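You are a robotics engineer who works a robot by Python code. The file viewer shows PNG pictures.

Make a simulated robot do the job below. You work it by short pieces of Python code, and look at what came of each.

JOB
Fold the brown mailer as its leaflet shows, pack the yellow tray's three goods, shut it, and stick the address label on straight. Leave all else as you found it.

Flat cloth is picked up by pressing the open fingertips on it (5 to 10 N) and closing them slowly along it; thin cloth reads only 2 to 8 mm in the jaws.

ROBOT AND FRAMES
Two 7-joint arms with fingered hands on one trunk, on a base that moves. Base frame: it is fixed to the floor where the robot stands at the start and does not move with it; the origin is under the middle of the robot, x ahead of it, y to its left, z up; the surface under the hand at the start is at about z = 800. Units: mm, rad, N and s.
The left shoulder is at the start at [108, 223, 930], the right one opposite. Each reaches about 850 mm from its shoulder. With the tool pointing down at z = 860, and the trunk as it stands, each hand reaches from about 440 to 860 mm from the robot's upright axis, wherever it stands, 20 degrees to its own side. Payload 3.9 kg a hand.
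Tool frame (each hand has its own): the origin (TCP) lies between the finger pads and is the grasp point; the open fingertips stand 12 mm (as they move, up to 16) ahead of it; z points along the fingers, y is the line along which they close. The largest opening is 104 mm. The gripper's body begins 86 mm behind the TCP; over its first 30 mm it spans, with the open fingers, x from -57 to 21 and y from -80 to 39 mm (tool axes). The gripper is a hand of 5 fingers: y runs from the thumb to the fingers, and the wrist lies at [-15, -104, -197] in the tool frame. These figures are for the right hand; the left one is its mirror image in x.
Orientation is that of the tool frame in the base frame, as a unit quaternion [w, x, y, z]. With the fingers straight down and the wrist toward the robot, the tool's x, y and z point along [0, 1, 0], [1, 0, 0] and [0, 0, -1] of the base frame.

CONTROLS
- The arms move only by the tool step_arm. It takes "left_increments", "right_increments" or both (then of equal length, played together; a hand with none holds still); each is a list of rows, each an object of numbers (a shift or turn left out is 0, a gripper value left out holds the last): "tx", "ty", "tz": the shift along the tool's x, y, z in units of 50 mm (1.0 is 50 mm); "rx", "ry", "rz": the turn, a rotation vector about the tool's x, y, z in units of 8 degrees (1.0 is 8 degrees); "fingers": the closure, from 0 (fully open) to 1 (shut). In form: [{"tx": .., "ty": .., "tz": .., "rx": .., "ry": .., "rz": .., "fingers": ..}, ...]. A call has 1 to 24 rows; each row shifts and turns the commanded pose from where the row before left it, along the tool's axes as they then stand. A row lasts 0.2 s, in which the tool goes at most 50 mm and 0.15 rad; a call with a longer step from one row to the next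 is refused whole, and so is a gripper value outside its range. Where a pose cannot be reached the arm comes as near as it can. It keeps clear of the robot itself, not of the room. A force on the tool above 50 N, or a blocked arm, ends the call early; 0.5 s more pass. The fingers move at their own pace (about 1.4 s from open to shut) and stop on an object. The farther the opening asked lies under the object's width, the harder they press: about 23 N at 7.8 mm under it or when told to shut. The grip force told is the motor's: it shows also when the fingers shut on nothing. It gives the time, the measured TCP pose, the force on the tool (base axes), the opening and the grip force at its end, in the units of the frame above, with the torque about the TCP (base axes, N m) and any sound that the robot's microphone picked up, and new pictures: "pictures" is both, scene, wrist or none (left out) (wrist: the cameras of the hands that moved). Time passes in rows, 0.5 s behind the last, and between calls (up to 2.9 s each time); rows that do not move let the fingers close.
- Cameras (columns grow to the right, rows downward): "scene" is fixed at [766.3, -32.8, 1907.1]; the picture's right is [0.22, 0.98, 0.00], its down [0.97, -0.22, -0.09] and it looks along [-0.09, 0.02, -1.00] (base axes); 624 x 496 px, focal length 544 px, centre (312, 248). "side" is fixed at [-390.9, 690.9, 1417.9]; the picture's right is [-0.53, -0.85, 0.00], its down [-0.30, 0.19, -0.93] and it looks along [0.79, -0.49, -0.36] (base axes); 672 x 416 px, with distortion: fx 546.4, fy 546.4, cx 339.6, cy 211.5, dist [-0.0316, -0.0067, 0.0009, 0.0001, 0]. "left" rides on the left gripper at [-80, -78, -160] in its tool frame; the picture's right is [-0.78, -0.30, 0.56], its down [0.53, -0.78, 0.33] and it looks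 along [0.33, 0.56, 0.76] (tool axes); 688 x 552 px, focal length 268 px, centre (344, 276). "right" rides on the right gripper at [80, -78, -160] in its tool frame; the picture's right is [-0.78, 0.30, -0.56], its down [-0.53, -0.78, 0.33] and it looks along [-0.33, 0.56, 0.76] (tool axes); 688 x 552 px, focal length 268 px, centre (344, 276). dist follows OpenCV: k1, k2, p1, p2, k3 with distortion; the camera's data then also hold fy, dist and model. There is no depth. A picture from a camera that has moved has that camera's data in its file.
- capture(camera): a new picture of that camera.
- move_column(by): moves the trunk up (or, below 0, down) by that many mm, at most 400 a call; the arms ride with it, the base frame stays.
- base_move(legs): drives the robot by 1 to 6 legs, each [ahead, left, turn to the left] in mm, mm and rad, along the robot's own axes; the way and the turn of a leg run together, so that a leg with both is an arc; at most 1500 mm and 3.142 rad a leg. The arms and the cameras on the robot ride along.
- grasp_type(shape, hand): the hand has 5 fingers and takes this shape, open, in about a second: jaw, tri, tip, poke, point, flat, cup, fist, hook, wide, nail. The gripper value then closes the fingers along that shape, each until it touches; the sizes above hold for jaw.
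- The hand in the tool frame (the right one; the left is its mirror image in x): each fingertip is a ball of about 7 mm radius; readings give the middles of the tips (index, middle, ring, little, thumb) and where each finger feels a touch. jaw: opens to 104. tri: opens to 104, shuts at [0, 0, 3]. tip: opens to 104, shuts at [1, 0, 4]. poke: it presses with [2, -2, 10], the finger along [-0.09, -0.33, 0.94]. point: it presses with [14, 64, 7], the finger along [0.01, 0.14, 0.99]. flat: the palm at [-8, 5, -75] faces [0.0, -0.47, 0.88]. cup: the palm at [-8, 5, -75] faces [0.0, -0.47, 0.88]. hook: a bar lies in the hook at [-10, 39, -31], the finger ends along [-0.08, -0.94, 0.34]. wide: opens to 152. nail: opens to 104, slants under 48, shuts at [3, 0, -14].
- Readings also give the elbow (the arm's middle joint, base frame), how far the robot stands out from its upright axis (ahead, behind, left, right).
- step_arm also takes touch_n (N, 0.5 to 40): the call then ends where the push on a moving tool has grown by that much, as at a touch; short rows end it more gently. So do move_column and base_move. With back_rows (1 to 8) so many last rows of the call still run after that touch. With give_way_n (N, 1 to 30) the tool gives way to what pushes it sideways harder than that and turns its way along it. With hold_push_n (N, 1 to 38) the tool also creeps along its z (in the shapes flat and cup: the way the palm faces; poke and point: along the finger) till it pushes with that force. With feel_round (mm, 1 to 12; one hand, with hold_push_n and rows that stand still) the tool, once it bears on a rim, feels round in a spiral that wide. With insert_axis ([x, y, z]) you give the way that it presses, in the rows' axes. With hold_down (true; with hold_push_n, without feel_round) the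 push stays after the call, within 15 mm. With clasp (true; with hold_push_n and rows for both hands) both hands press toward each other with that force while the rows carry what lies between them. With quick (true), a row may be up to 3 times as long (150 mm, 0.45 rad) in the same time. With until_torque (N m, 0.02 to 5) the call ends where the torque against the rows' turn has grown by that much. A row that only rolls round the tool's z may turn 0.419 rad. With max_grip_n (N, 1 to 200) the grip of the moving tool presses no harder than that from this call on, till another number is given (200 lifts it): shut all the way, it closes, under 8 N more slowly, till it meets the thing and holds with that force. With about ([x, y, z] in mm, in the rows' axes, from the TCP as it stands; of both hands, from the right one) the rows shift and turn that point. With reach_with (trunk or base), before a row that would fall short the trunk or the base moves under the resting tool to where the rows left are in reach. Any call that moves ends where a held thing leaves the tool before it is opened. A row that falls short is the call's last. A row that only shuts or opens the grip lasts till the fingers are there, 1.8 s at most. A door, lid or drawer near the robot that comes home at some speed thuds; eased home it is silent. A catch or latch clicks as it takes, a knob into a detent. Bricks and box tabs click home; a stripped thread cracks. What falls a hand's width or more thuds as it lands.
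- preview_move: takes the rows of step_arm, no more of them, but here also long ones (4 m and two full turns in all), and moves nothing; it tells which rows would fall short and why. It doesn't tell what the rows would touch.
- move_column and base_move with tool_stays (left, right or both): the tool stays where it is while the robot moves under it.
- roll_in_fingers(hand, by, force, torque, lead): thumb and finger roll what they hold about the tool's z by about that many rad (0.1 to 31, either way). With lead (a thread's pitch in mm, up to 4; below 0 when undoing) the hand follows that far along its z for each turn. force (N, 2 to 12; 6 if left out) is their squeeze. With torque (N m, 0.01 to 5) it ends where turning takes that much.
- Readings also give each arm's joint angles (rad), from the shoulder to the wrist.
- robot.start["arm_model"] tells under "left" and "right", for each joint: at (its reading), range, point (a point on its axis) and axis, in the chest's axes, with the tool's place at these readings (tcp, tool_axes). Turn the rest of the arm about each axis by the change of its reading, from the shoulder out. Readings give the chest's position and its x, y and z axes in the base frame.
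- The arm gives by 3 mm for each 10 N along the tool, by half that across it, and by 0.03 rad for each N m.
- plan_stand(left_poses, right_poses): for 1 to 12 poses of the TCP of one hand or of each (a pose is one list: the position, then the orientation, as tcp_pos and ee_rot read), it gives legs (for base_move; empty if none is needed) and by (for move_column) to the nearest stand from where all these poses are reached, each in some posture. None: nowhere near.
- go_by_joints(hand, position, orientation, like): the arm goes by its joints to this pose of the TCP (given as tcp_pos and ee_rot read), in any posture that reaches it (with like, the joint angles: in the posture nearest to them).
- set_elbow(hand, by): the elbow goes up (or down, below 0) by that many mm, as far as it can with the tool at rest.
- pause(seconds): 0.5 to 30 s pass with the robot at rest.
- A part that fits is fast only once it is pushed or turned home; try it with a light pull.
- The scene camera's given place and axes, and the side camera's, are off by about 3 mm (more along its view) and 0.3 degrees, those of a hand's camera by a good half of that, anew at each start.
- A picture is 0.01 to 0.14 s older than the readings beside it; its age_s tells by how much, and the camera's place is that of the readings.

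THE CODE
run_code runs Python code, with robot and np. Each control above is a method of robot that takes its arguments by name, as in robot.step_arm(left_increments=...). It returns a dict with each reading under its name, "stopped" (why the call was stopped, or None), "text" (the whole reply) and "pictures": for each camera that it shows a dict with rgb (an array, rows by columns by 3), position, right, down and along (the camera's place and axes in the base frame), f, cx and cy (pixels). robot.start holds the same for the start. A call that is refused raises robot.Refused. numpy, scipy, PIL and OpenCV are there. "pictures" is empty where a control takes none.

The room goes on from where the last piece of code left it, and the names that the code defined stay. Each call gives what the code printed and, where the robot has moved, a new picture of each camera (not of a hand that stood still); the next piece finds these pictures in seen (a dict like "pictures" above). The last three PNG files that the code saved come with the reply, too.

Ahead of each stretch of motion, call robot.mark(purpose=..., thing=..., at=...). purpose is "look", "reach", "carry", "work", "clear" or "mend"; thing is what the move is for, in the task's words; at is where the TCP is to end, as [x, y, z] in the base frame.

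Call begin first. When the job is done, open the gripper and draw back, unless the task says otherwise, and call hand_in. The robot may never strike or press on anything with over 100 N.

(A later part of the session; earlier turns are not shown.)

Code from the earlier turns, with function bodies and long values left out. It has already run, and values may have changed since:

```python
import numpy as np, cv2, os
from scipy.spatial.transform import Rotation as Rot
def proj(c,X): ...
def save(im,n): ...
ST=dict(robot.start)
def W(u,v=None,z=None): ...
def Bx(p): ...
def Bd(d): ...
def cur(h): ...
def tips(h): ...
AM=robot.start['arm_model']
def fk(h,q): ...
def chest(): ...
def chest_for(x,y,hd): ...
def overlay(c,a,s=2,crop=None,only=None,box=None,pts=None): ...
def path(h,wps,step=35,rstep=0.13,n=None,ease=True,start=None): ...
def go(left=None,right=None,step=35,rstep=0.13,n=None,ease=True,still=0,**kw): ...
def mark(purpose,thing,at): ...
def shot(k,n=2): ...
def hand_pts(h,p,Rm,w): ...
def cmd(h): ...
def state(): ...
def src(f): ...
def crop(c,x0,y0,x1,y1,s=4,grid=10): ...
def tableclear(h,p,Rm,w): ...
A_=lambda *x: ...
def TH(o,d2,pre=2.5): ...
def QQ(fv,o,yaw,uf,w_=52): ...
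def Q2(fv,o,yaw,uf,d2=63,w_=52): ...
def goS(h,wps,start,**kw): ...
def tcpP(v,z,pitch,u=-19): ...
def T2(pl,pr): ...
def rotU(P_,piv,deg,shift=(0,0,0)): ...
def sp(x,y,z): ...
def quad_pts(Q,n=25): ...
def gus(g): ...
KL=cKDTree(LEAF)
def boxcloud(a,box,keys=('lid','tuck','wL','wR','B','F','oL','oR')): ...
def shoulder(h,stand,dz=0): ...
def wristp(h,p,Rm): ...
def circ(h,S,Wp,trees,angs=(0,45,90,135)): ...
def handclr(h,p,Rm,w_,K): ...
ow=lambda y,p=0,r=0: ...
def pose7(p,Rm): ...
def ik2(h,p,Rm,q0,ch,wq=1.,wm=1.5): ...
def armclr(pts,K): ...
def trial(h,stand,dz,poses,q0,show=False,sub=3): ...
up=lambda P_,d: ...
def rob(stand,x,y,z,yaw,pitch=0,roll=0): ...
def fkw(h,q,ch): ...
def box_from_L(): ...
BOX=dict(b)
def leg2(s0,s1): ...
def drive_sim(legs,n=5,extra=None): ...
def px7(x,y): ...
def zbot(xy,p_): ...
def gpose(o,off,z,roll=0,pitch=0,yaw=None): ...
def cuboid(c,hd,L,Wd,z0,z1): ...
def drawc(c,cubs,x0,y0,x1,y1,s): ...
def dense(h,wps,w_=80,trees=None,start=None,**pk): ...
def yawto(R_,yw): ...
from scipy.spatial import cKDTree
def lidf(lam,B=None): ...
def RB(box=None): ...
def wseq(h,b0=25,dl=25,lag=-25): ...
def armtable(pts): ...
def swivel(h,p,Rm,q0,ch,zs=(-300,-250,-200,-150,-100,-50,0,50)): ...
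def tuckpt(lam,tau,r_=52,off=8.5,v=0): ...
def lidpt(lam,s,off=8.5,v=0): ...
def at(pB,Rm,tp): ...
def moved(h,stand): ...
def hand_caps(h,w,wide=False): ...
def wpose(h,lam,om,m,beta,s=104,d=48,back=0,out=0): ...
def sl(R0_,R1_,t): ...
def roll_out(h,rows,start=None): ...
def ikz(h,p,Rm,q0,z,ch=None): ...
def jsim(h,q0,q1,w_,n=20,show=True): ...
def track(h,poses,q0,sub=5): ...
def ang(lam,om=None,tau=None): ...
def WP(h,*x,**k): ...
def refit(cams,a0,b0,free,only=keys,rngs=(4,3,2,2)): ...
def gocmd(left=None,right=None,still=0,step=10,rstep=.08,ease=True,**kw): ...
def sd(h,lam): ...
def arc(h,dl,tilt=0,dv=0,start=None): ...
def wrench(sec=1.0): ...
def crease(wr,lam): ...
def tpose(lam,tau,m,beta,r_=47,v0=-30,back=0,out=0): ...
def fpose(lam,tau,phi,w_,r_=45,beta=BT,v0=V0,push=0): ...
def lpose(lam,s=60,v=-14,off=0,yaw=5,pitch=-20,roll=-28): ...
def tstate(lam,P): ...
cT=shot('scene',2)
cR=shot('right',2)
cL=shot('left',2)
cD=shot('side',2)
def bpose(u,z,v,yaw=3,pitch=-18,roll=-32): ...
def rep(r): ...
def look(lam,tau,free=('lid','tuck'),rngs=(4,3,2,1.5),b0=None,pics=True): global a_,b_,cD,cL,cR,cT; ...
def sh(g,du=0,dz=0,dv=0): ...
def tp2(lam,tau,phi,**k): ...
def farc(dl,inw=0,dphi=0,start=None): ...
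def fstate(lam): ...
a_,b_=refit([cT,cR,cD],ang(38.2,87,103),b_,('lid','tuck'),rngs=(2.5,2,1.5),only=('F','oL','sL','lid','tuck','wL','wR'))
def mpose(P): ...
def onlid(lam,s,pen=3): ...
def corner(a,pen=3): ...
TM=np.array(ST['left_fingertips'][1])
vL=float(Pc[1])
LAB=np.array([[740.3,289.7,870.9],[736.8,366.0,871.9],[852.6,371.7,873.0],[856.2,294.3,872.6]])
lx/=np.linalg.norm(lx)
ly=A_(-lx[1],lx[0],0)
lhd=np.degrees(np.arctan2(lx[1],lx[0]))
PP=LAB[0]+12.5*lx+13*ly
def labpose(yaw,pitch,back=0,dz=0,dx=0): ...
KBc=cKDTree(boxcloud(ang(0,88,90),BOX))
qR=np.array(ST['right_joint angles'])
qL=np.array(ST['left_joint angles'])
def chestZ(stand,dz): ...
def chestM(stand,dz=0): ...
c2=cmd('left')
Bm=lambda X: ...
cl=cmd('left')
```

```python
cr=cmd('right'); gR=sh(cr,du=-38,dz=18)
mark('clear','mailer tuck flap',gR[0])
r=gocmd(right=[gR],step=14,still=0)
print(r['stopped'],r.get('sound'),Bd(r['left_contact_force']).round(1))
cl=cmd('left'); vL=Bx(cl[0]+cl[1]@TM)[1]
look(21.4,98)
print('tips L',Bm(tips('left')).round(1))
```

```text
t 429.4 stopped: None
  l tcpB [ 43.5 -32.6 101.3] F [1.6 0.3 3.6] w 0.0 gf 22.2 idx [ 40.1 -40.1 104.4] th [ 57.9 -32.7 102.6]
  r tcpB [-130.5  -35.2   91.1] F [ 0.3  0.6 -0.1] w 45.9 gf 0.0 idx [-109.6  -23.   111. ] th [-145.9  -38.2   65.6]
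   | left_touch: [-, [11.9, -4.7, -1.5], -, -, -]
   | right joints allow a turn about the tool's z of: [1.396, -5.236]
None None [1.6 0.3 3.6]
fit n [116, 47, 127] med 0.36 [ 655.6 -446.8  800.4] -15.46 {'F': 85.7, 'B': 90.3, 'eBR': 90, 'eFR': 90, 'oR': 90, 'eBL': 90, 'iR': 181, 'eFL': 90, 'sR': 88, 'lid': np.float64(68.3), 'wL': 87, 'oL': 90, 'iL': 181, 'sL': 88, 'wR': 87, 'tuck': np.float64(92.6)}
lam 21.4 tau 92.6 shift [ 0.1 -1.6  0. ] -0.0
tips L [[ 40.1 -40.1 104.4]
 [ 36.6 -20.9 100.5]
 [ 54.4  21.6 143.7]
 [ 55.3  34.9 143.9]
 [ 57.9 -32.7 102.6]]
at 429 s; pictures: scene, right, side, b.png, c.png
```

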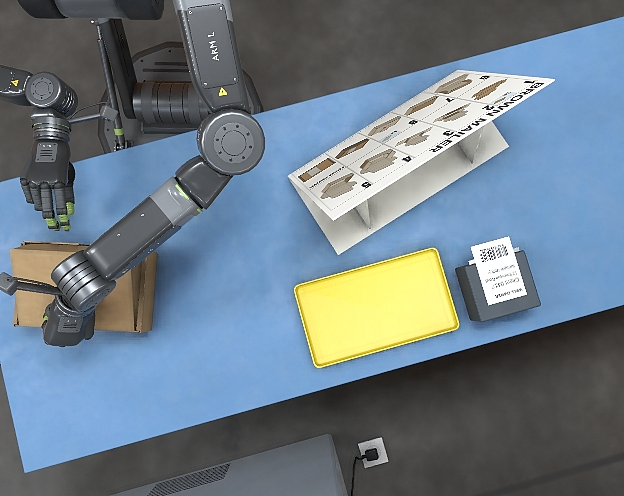

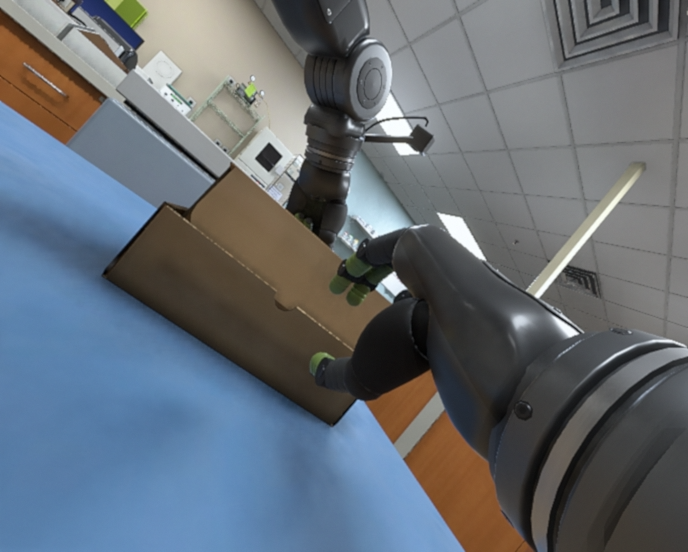

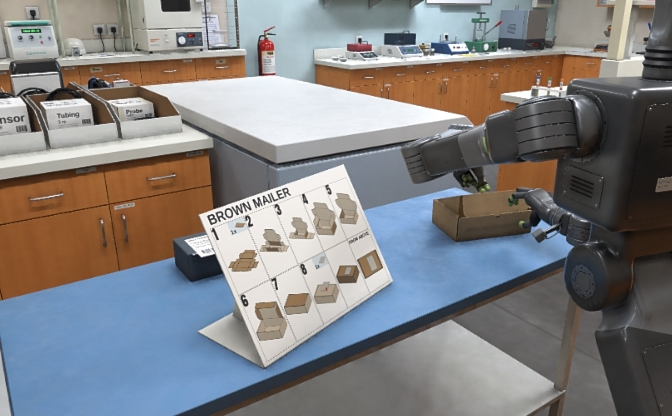

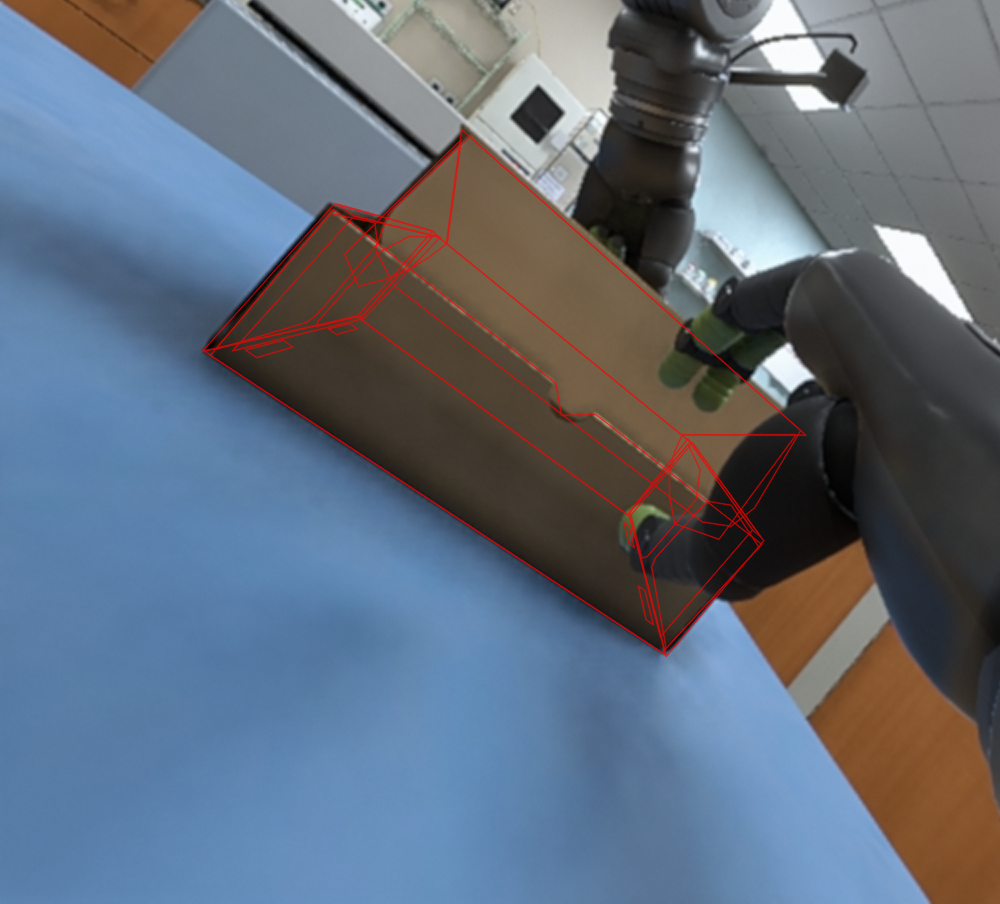

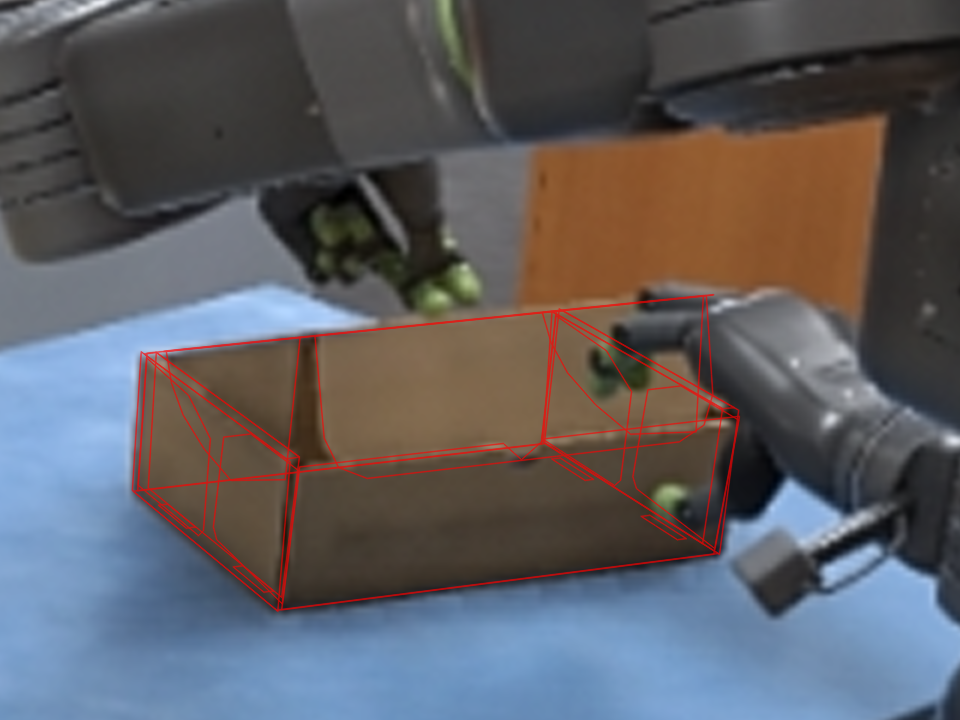

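```python
BOX['c']=np.array(b_['c']); 
wp=[mpose(lidpt(l,46.3,o)) for l,o in((16,6),(11,5),(6,4.5),(1,4))]
mark('work','mailer lid',wp[-1][0])
r=gocmd(left=wp,step=3,still=2,touch_n=16); rep(r)
print(r['text'][:400])
look(3,90)
print('tips L',Bm(tips('left')).round(1))
```

```text
t 431.6 stopped: None
  l tcpB [ 36.6 -35.1  87.5] F [2.1 0.3 8.6] w 0.0 gf 21.7 idx [ 33.9 -38.9  89.9] th [ 54.4 -31.5  88.1]
  r tcpB [-131.1  -33.5   91.3] F [-0.8  0.1  0.3] w 45.9 gf 0.1 idx [-110.1  -21.3  111.2] th [-146.5  -36.6   65.8]
   | left_mean force: [1.86, -0.52, 8.39]
   | right_mean force: [-0.15, 0.13, 0.44]
   | left joints allow a turn about the tool's z of: [1.047, -1.222]
left F [ 1.9 -0.   8.4] M [ 0.08 -0.01 -0.02]
right F [-0.2  0.1  0.4] M [-0.04 -0.03 -0.01]
t: 431.6
left_tcp_pos: [681.6, -490.4, 887.9]
left_ee_rot: [0.071, 0.787, 0.551, -0.27]
left_contact_force: [2.1, -0.3, 8.6]
left_mean force: [1.86, -0.52, 8.39]
left_moment: [0.07, -0.03, -0.02]
left_grip_width: 0.0
left_finger_force: 21.7
left_shape: tri
left_fingertips: [[-4.5, -2.6, 0.4], [10.2, -10.6, -5.2], [25.9, -4.4, -64.5], [36.9, -4.9, -69.3], [3.2, 16.7, -6.3]]
left_joint angles: [1.14
fit n [82, 64, 110] med 0.25 [ 651.8 -445.6  800.4] -16.2 {'F': 85.7, 'B': 90.3, 'eBR': 90, 'eFR': 90, 'oR': 90, 'eBL': 90, 'iR': 181, 'eFL': 90, 'sR': 88, 'lid': np.float64(93.9), 'wL': 87, 'oL': 90, 'iL': 181, 'sL': 88, 'wR': 87, 'tuck': np.float64(91.6)}
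lam -4.2 tau 91.6 shift [-4.   0.1  0. ] -0.8
tips L [[ 33.9 -38.9  89.9]
 [ 27.7 -22.4  88.7]
 [ 47.3  19.2 129.7]
 [ 48.1  31.1 128.4]
 [ 54.4 -31.5  88.1]]
at 432 s; pictures: scene, left, side, b.png, c.png
```

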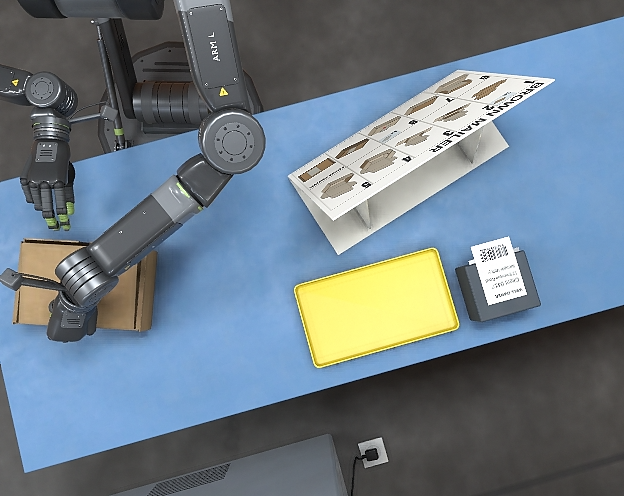

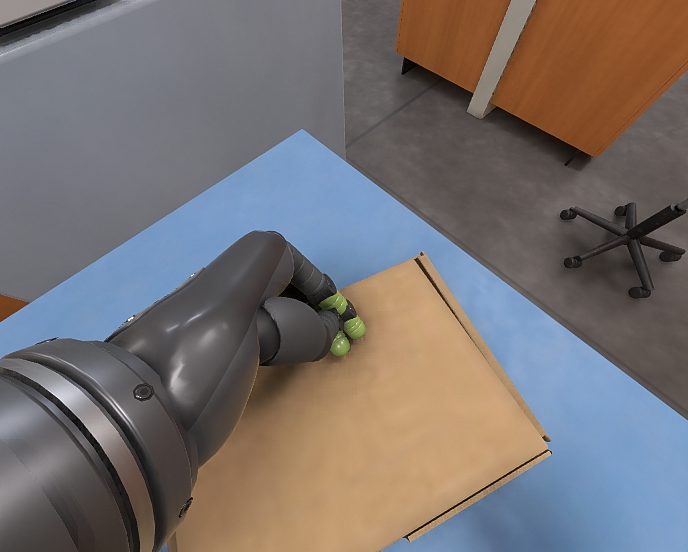

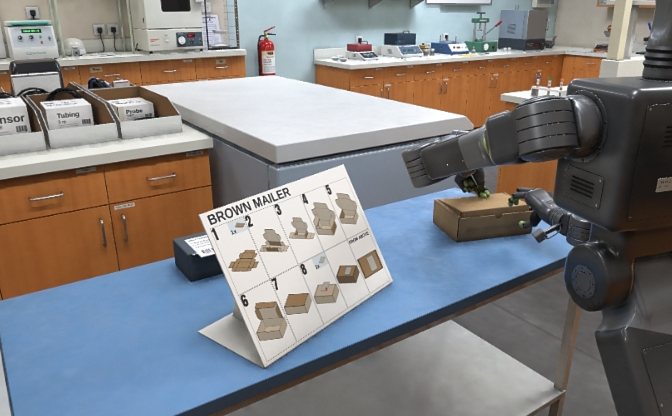

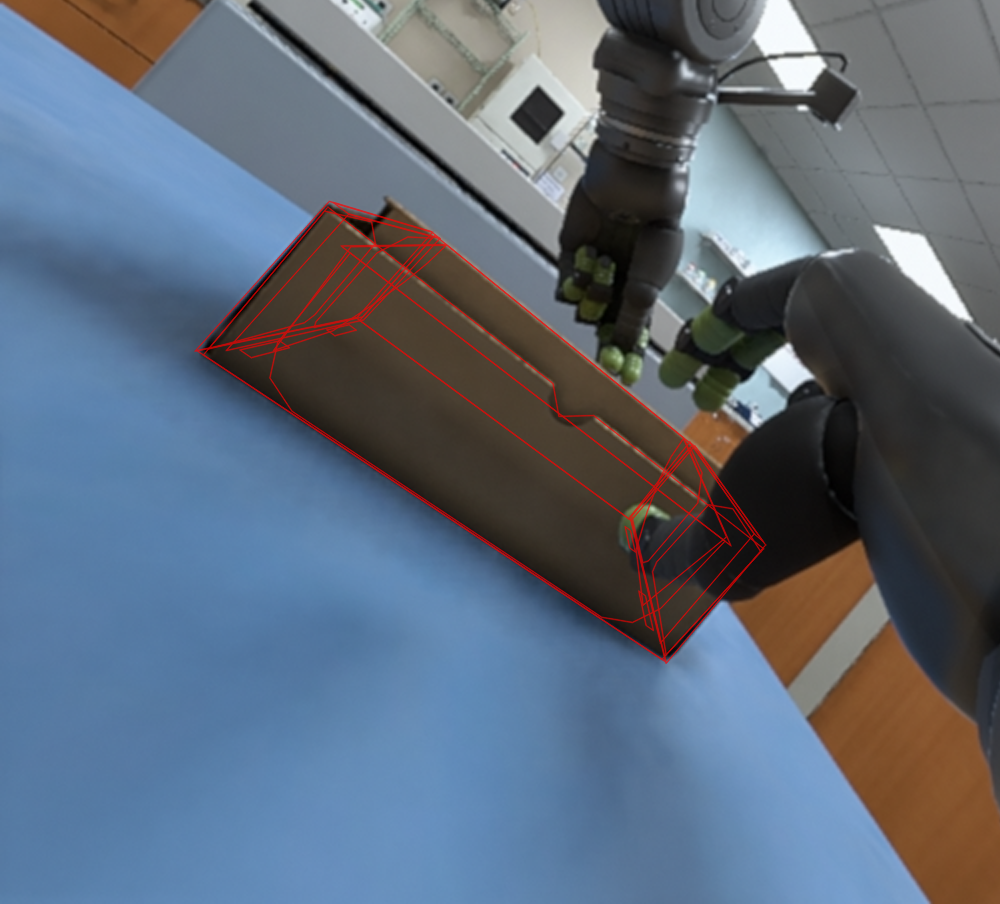

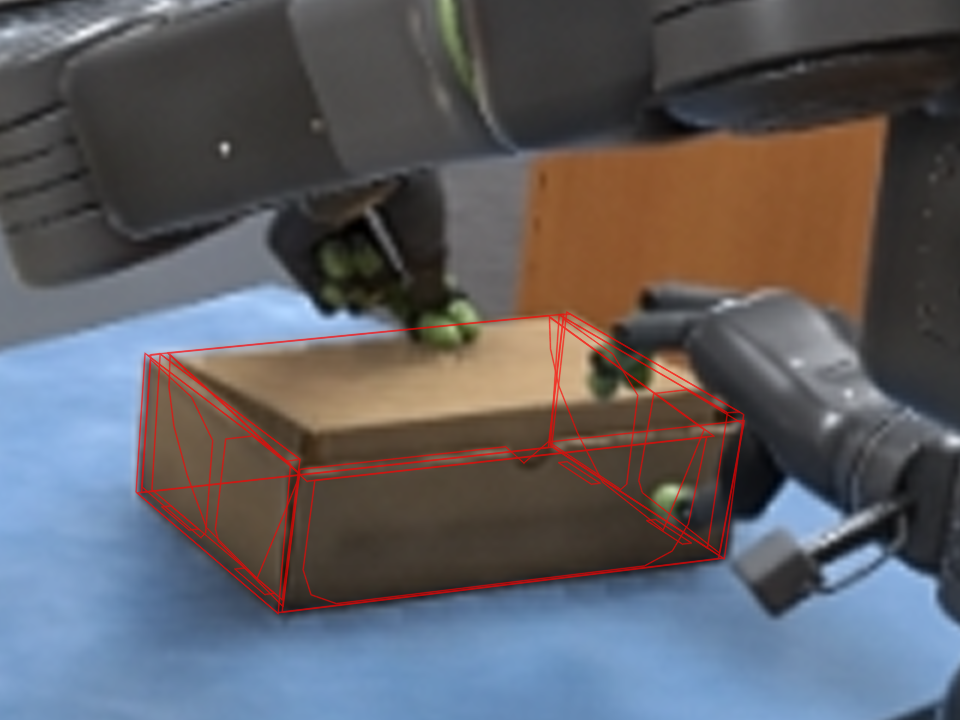

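```python
a_,b_=refit([cT,cR,cD,cL],ang(6,87,90),b_,('lid',),rngs=(3,2,1.5),only=('F','oL','sL','lid','tuck')); print('lam',round(180-a_['B']-a_['lid'],1),Bx(b_['c']).round(1),np.degrees(b_['th']-BOX['th']).round(1))
save(overlay(cD,a_,s=6,crop=(410,140,570,260),box=b_),'c.png'); save(overlay(cL,a_,s=2,crop=(140,200,600,552),box=b_),'b.png')
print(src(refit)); print(Bx(cmd('left')[0]).round(1))
```

```text
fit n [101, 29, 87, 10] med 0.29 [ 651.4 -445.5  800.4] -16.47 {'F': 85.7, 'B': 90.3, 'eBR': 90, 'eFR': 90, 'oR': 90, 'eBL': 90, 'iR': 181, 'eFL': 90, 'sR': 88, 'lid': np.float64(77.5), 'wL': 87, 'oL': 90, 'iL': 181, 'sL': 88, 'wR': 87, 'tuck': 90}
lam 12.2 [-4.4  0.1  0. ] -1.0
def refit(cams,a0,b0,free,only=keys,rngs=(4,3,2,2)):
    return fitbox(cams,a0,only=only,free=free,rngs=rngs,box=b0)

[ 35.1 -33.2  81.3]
at 432 s; pictures: scene, side, c.png, b.png
```

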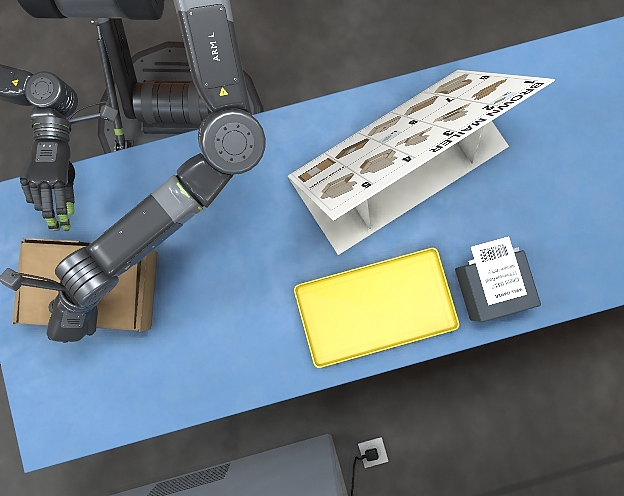

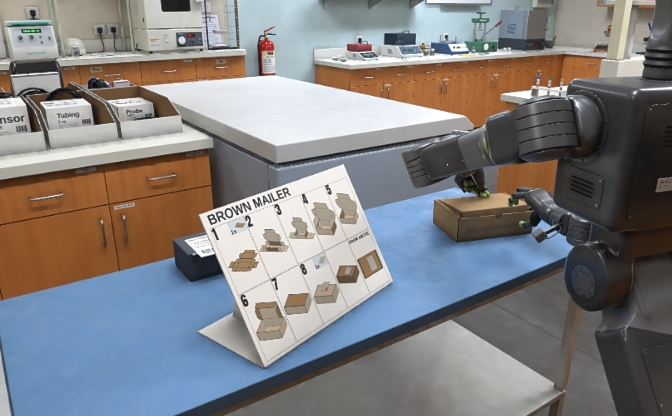

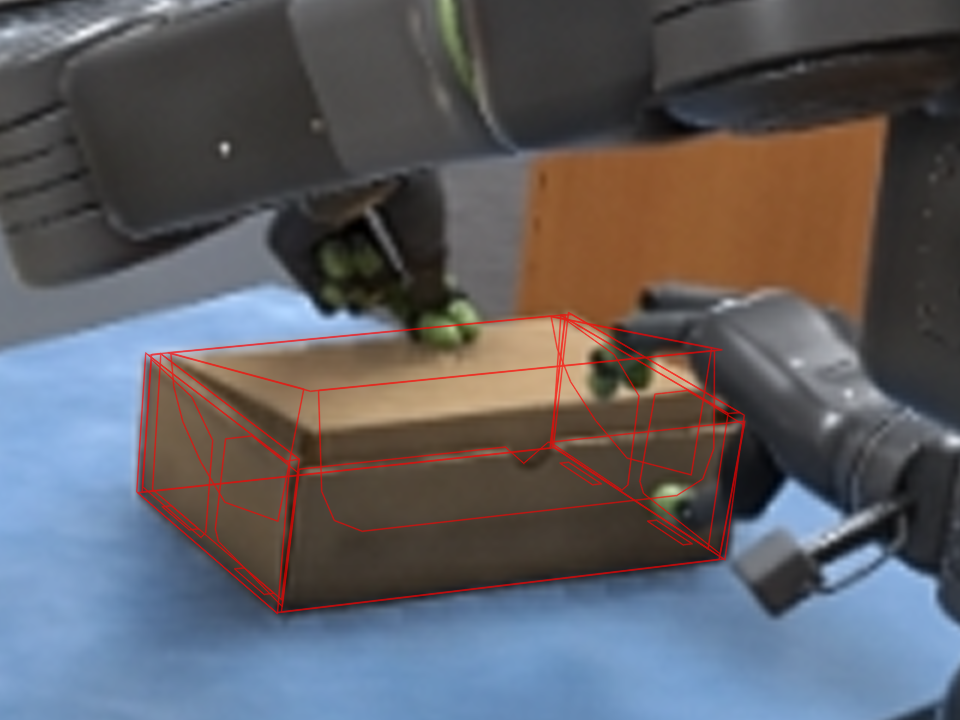

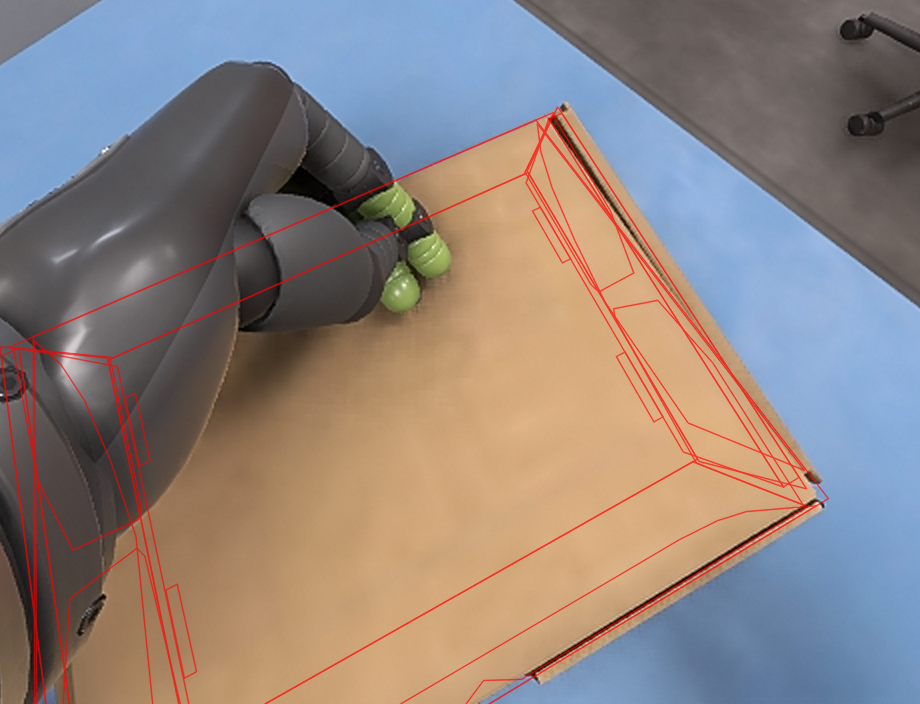

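```python
BOX['c']=A_(651.6,-445.5,800.4); BOX['th']=np.radians(-16.3); duw=W(1,0,0)-W(0,0,0); dvw=W(0,1,0)-W(0,0,0)
cl=cmd('left'); vL=Bx(cl[0]+cl[1]@TM)[1]; print(Bx(cl[0]+cl[1]@TM).round(1))
wp=[mpose(A_(30,0,98)),mpose(A_(0,0,114)),mpose(A_(-38,0,116)),mpose(A_(-48,0,105))]
mark('work','mailer lid',mpose(A_(-49,0,78))[0])
r=gocmd(left=wp,step=22)
print(Bd(r['left_contact_force']).round(1))
cD=shot('side',2); save(overlay(cD,ang(6,87,90),s=6,crop=(410,140,570,260)),'c.png')
```

```text
[ 34.2 -22.4  79.2]
t 433.3 stopped: None
  l tcpB [-41.9 -30.4 108.6] F [ 0.4 -0.1  0.3] w 0.0 gf 21.7 idx [-44.5 -35.  109.4] th [-24.2 -26.4 109.2]
  r tcpB [-125.9  -35.5   91.1] F [-0.6 -0.6  0.4] w 45.9 gf 0.1 idx [-105.1  -22.9  110.9] th [-141.3  -38.8   65.7]
   | left joints allow a turn about the tool's z of: [2.094, -2.094]
[ 0.4 -0.1  0.3]
at 433 s; pictures: scene, left, side, c.png
```

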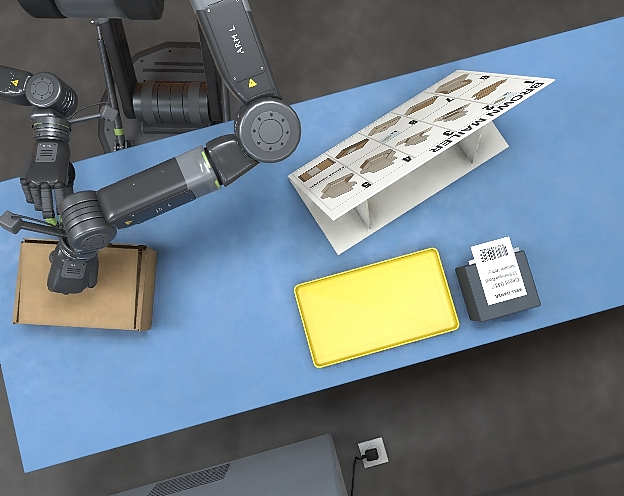

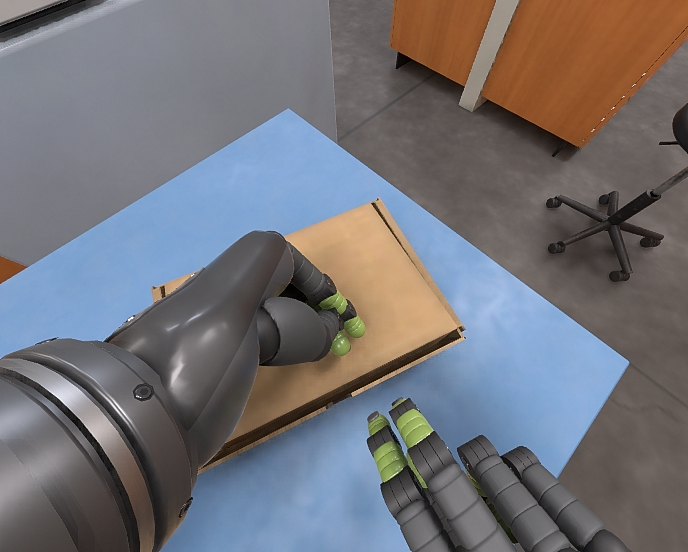

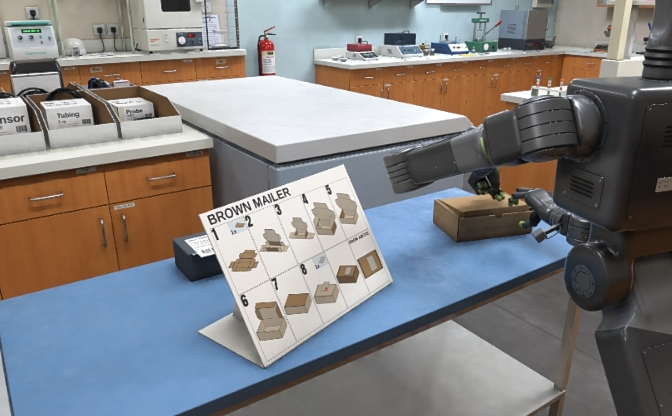

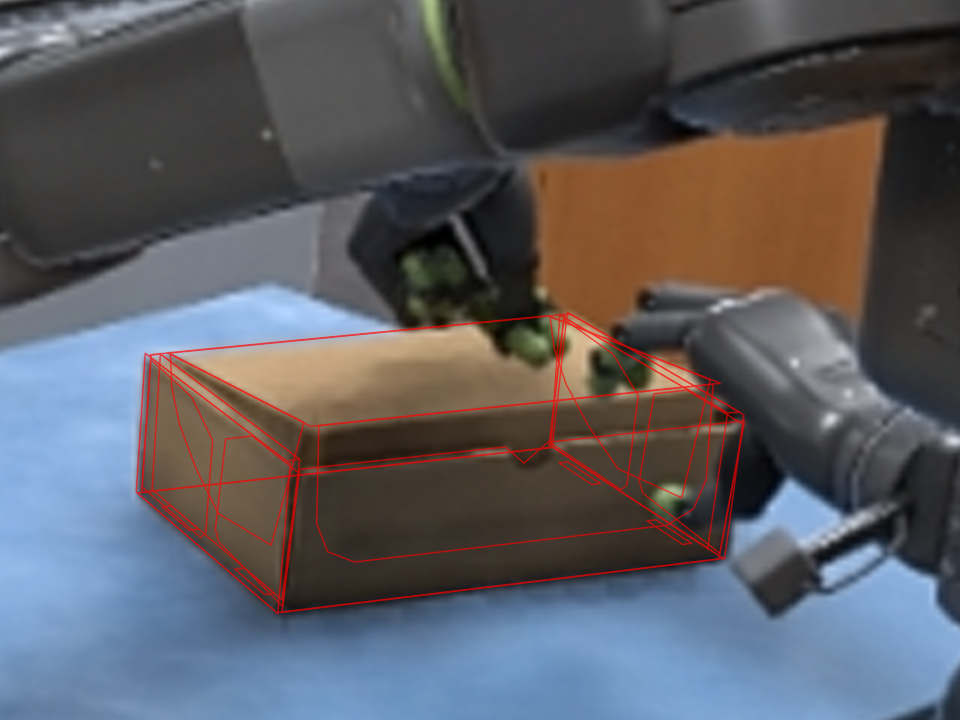

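```python
q=np.array(ST['left_joint angles']); pts=fk('left',q)[2]@chest()[1].T+chest()[0]; print(pts[3].round(),armclr(pts,KL),ST['left_elbow'] if 'left_elbow' in ST else '')
g=mpose(A_(-49,0,76))
dense('left',[g],w_=0,trees=(KL,),step=4)
if armclr(pts,KL)>45:
    mark('work','mailer lid',g[0])
    r=gocmd(left=[g],step=4,still=2,touch_n=9); rep(r); print([l for l in r['text'].split('\n') if 'sound' in l or 'heard' in l])
    print('tips L',Bm(tips('left')).round(1))
    cD=shot('side',2); save(overlay(cD,ang(0,87,90),s=6,crop=(410,140,570,260)),'c.png')
    cR=shot('right',2); save(overlay(cR,ang(0,87,90),s=2,crop=(0,100,500,552)),'b.png')
```

```text
[ 499.  -39. 1083.] 109 [500.4, -39.2, 1084.1]
rows 9 err 0.0
  tree 0 hand ('wrist', 317) [ 601. -465.  880.] arm 108 [ 602. -464.  898.]
t 435.7 stopped: None
  l tcpB [-42.9 -33.8  82.2] F [-0.8  1.3  5. ] w 0.0 gf 22.5 idx [-44.9 -37.5  84.5] th [-25.3 -29.8  82.9]
  r tcpB [-126.5  -35.3   91.4] F [ 0.8 -0.8 -1.1] w 45.9 gf 0.0 idx [-105.7  -22.8  111.2] th [-141.9  -38.7   66. ]
   | left_mean force: [-0.15, 1.56, 5.28]
   | right_mean force: [-0.19, -0.05, -0.11]
   | left joints allow a turn about the tool's z of: [0.524, -2.094]
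left F [-0.6  1.5  5.3] M [ 0.03 -0.13  0.  ]
right F [-0.2 -0.1 -0.1] M [-0.07 -0.02  0.02]
[]
tips L [[-44.9 -37.5  84.5]
 [-51.9 -22.3  82. ]
 [-33.5  20.9 125.5]
 [-32.6  32.6 123.1]
 [-25.3 -29.8  82.9]]
at 436 s; pictures: scene, left, side, c.png, b.png
```

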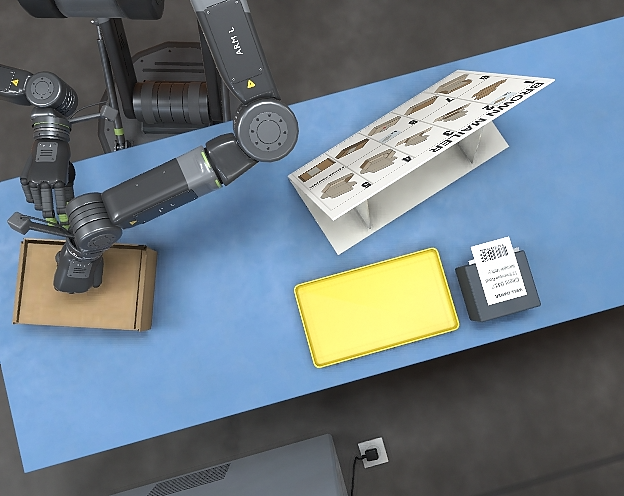

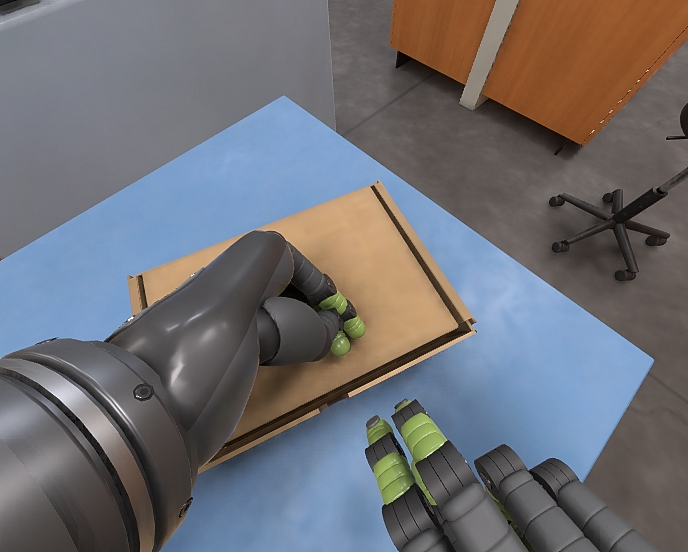

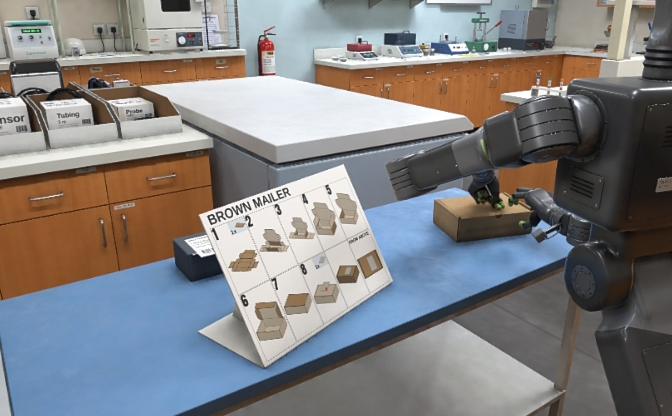

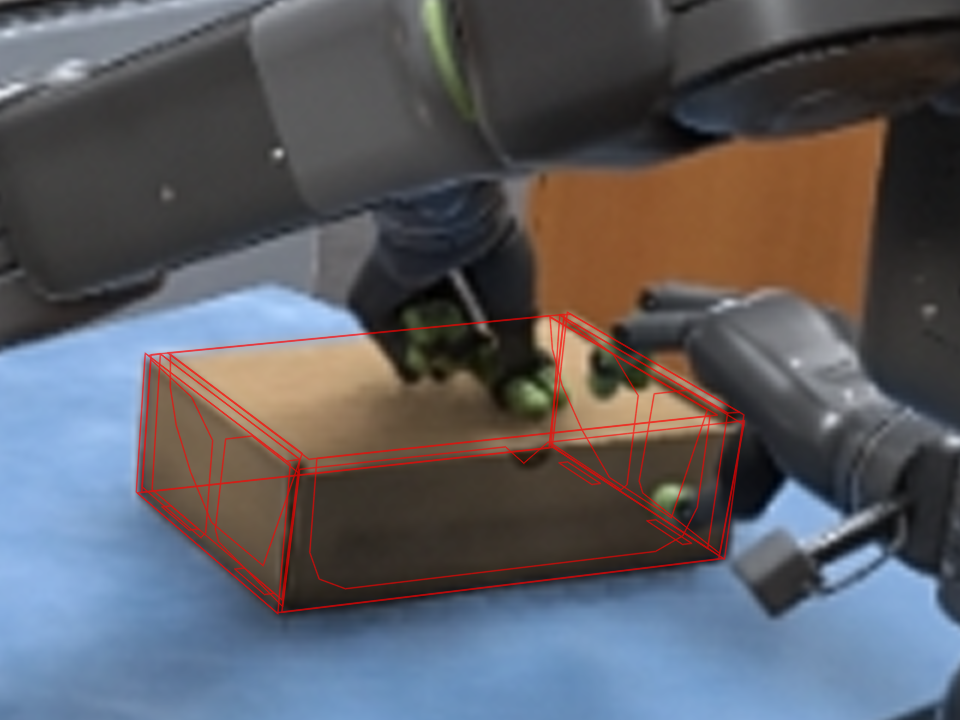

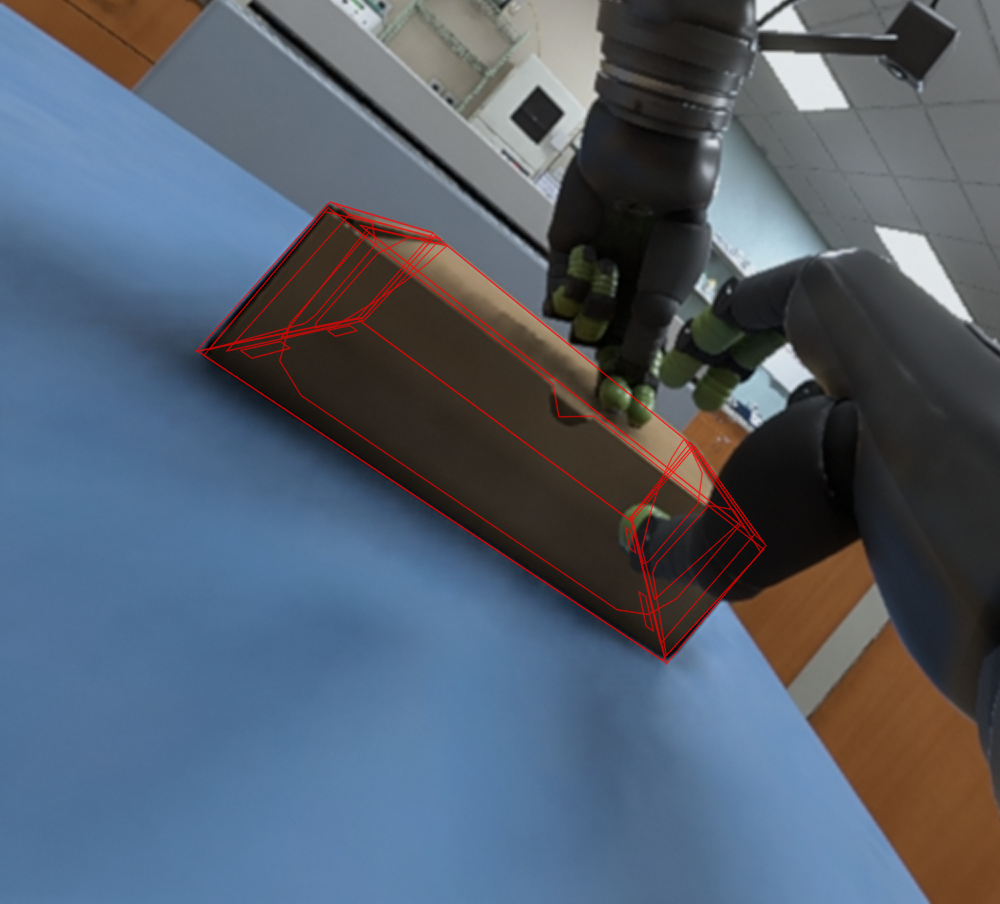

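```python
for h in('left','right'): print(h,np.array(AM[h]['range']).round(2).tolist(),np.round(ST[h+'_joint angles'],2))
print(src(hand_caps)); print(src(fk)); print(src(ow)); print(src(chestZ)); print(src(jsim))
print({k:ST[k] for k in ST if 'stands' in k or 'chest' in k or 'robot' in k})
c=shot('scene',3); im=crop(c,(270,40,580,340),3) if False else None
from PIL import Image, ImageDraw
I=Image.fromarray(np.array(c['rgb']).astype(np.uint8)).crop((270,40,580,340)).resize((930,900),Image.LANCZOS); d=ImageDraw.Draw(I)
X=KL.data[::7]; U=np.array([proj(c,x) for x in X]); 
for u in U: d.ellipse([(u[0]-270)*3-1,(u[1]-40)*3-1,(u[0]-270)*3+1,(u[1]-40)*3+1],fill='red')
I.save('a.png'); print(len(KL.data))
```

```text
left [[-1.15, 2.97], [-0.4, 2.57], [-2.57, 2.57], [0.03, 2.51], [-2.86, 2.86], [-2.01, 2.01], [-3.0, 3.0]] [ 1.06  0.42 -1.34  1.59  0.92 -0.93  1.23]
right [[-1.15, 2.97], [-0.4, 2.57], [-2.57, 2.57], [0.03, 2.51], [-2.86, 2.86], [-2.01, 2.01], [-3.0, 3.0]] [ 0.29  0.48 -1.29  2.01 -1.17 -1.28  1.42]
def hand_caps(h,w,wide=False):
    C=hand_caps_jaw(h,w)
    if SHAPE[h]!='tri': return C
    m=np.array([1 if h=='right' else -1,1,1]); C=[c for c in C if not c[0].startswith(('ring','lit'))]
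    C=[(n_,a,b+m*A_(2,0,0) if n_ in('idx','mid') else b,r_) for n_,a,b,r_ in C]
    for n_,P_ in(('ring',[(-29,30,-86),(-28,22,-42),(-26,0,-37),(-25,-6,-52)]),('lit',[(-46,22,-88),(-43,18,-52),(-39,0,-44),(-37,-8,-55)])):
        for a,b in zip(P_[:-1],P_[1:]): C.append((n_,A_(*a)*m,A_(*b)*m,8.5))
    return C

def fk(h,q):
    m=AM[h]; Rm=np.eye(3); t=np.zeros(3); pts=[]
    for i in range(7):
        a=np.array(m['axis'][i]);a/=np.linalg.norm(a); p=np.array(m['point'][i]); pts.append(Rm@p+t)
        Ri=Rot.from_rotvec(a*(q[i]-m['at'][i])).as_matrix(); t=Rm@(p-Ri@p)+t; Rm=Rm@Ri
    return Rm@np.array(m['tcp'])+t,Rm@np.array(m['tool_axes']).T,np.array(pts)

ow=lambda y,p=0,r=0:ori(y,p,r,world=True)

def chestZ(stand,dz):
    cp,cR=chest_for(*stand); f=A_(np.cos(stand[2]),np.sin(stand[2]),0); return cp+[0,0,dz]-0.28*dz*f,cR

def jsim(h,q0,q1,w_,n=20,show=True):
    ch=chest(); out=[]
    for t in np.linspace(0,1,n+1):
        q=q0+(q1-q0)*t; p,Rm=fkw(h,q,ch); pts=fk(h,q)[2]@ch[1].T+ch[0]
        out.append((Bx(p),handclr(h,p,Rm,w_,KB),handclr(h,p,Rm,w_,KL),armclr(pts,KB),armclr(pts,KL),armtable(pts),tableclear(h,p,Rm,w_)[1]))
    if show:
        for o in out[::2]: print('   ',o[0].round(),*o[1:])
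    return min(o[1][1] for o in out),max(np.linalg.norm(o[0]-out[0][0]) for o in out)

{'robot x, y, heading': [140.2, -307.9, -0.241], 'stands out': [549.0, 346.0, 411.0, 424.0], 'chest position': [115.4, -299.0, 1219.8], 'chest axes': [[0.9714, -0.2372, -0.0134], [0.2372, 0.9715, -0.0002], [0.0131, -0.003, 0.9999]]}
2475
at 436 s; pictures: a.png
```

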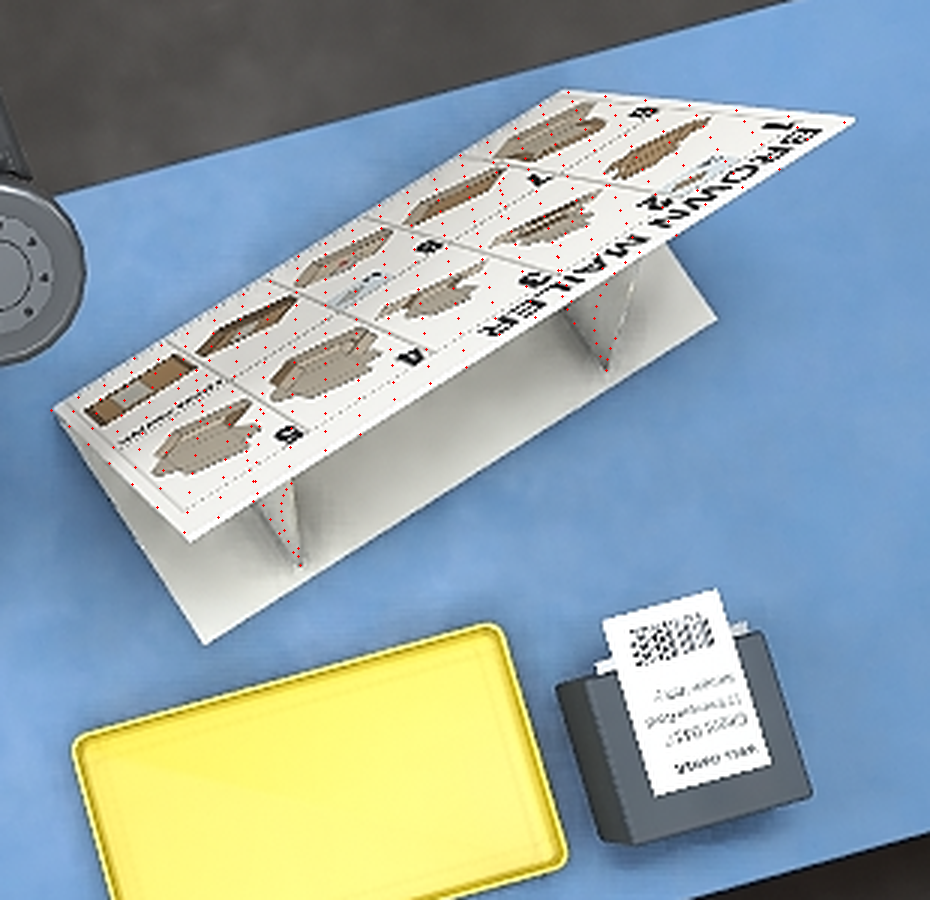

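```python
LABc=np.array(LAB) if 'LAB' in globals() else None; print(LABc)
M0=(LABc[0]+LABc[1])/2; la=(LABc[2]+LABc[3])/2-M0; la/=np.linalg.norm(la); print(M0,la)
PL=M0+12.5*la
def upR(psi,th=0,axis_yaw=None):
    """palm up: tool z along psi, y down; tilted by th (far end down) about the horizontal axis across axis_yaw"""
    z=A_(np.cos(np.radians(psi)),np.sin(np.radians(psi)),0); y=A_(0,0,-1); Rm=np.c_[np.cross(y,z),y,z]
    a=np.radians(psi if axis_yaw is None else axis_yaw)
    return Rot.from_rotvec(np.radians(th)*A_(-np.sin(a),np.cos(a),0)).as_matrix()@Rm
def tp(P,Rm): return P-3.3*Rm[:,2],Rm
qL=np.array(ST['left_joint angles'])
rng=np.random.default_rng(0)
def multi(h,p,Rm,ch,n=12,seeds=()):
    rg=np.array(AM[h]['range']); out=[]
    for q0 in list(seeds)+[rg[:,0]+(rg[:,1]-rg[:,0])*(.15+.7*rng.random(7)) for _ in range(n)]:
        q,e,pts,m=ik2(h,p,Rm,q0,ch,wq=.3); q,e,pts,m=ik2(h,p,Rm,q,ch,wq=.3)
        if e<2: out.append((q,pts,m))
    return out
for psi in(-30,-45):
    p,Rm=tp(PL,upR(psi))
    print('psi',psi,'hand',handclr('left',p,Rm,30,KL),tableclear('left',p,Rm,30))
    for st in [(140,450,-.24),(140,550,-.24)]:
        ch=chestM(st,0)
        for q,pts,m in multi('left',p,Rm,ch,8,[qL]): print('  ',st,q.round(2),'elbow',pts[3].round(),'m',m.min().round(2),armclr(pts,KL))
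```

```text
[[740.3 289.7 870.9]
 [736.8 366.  871.9]
 [852.6 371.7 873. ]
 [856.2 294.3 872.6]]
[738.55 327.85 871.4 ] [0.99894059 0.04440694 0.01207179]
psi -30 hand ('wrist', 38) ('midP', 24.4)
   (140, 450, -0.24) [ 0.34 -0.3  -0.13  1.41 -0.13 -0.86  3.  ] elbow [298. 541. 931.] m 0.0 -1
   (140, 450, -0.24) [ 1.11  0.35 -1.66  1.41  0.19 -0.82 -1.76] elbow [ 497.  693. 1074.] m 0.76 31
   (140, 450, -0.24) [ 0.66  0.24 -0.95  1.41  0.07 -0.89 -2.39] elbow [417. 677. 970.] m 0.61 29
   (140, 450, -0.24) [ 1.02  0.36 -1.53  1.41  0.17 -0.84 -1.87] elbow [ 486.  696. 1053.] m 0.76 32
   (140, 550, -0.24) [ 0.55 -0.3  -0.43  1.07  2.86  0.79  0.33] elbow [350. 623. 962.] m 0.0 16
   (140, 550, -0.24) [ 1.05  0.04 -1.53  1.07  0.2  -0.82 -1.89] elbow [ 478.  694. 1054.] m 0.44 30
   (140, 550, -0.24) [ 0.55 -0.3  -0.43  1.07  2.86  0.79  0.33] elbow [350. 623. 962.] m 0.0 16
   (140, 550, -0.24) [ 1.06  0.04 -1.54  1.07  0.2  -0.82 -1.89] elbow [ 479.  694. 1055.] m 0.44 30
   (140, 550, -0.24) [ 1.24  0.02 -1.88  1.07 -2.81  0.76  1.54] elbow [ 500.  681. 1105.] m 0.05 28
   (140, 550, -0.24) [ 1.05  0.04 -1.53  1.07  0.2  -0.82 -1.89] elbow [ 478.  694. 1054.] m 0.44 30
psi -45 hand ('wrist', 74) ('midP', 24.4)
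   (140, 450, -0.24) [ 0.39 -0.14 -0.17  1.4   0.28 -0.94  2.71] elbow [328. 586. 926.] m 0.26 46
   (140, 450, -0.24) [ 0.39 -0.14 -0.17  1.4   0.28 -0.94  2.71] elbow [328. 586. 926.] m 0.26 46
   (140, 450, -0.24) [ 1.15  0.45 -1.7   1.4   0.34 -0.51 -2.01] elbow [ 501.  723. 1090.] m 0.85 68
   (140, 450, -0.24) [ 0.8   0.4  -1.14  1.4  -2.7   0.65  0.54] elbow [ 449.  721. 1008.] m 0.16 69
   (140, 450, -0.24) [ 0.74  0.37 -1.03  1.4  -2.7   0.68  0.43] elbow [437. 715. 993.] m 0.17 68
   (140, 450, -0.24) [ 0.64  0.3  -0.85  1.4  -2.7   0.74  0.26] elbow [415. 700. 969.] m 0.16 67
   (140, 450, -0.24) [ 0.39 -0.14 -0.17  1.4   0.28 -0.94  2.71] elbow [328. 586. 926.] m 0.26 46
   (140, 550, -0.24) [ 0.54 -0.28 -0.28  1.11  0.11 -0.79  2.89] elbow [351. 634. 958.] m 0.11 55
   (140, 550, -0.24) [ 1.04  0.15 -1.47  1.11 -2.74  0.58  0.86] elbow [ 484.  730. 1051.] m 0.12 70
   (140, 550, -0.24) [ 1.02  0.15 -1.45  1.11 -2.74  0.59  0.84] elbow [ 482.  730. 1048.] m 0.12 70
   (140, 550, -0.24) [ 1.03  0.15 -1.45  1.11 -2.74  0.59  0.85] elbow [ 483.  730. 1049.] m 0.12 70
   (140, 550, -0.24) [ 0.97  0.14 -1.34  1.11 -2.75  0.61  0.74] elbow [ 473.  729. 1034.] m 0.11 70
   (140, 550, -0.24) [ 1.03  0.15 -1.46  1.11 -2.74  0.58  0.86] elbow [ 483.  730. 1051.] m 0.12 70
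at 436 s; pictures: none, as the robot has not moved
```

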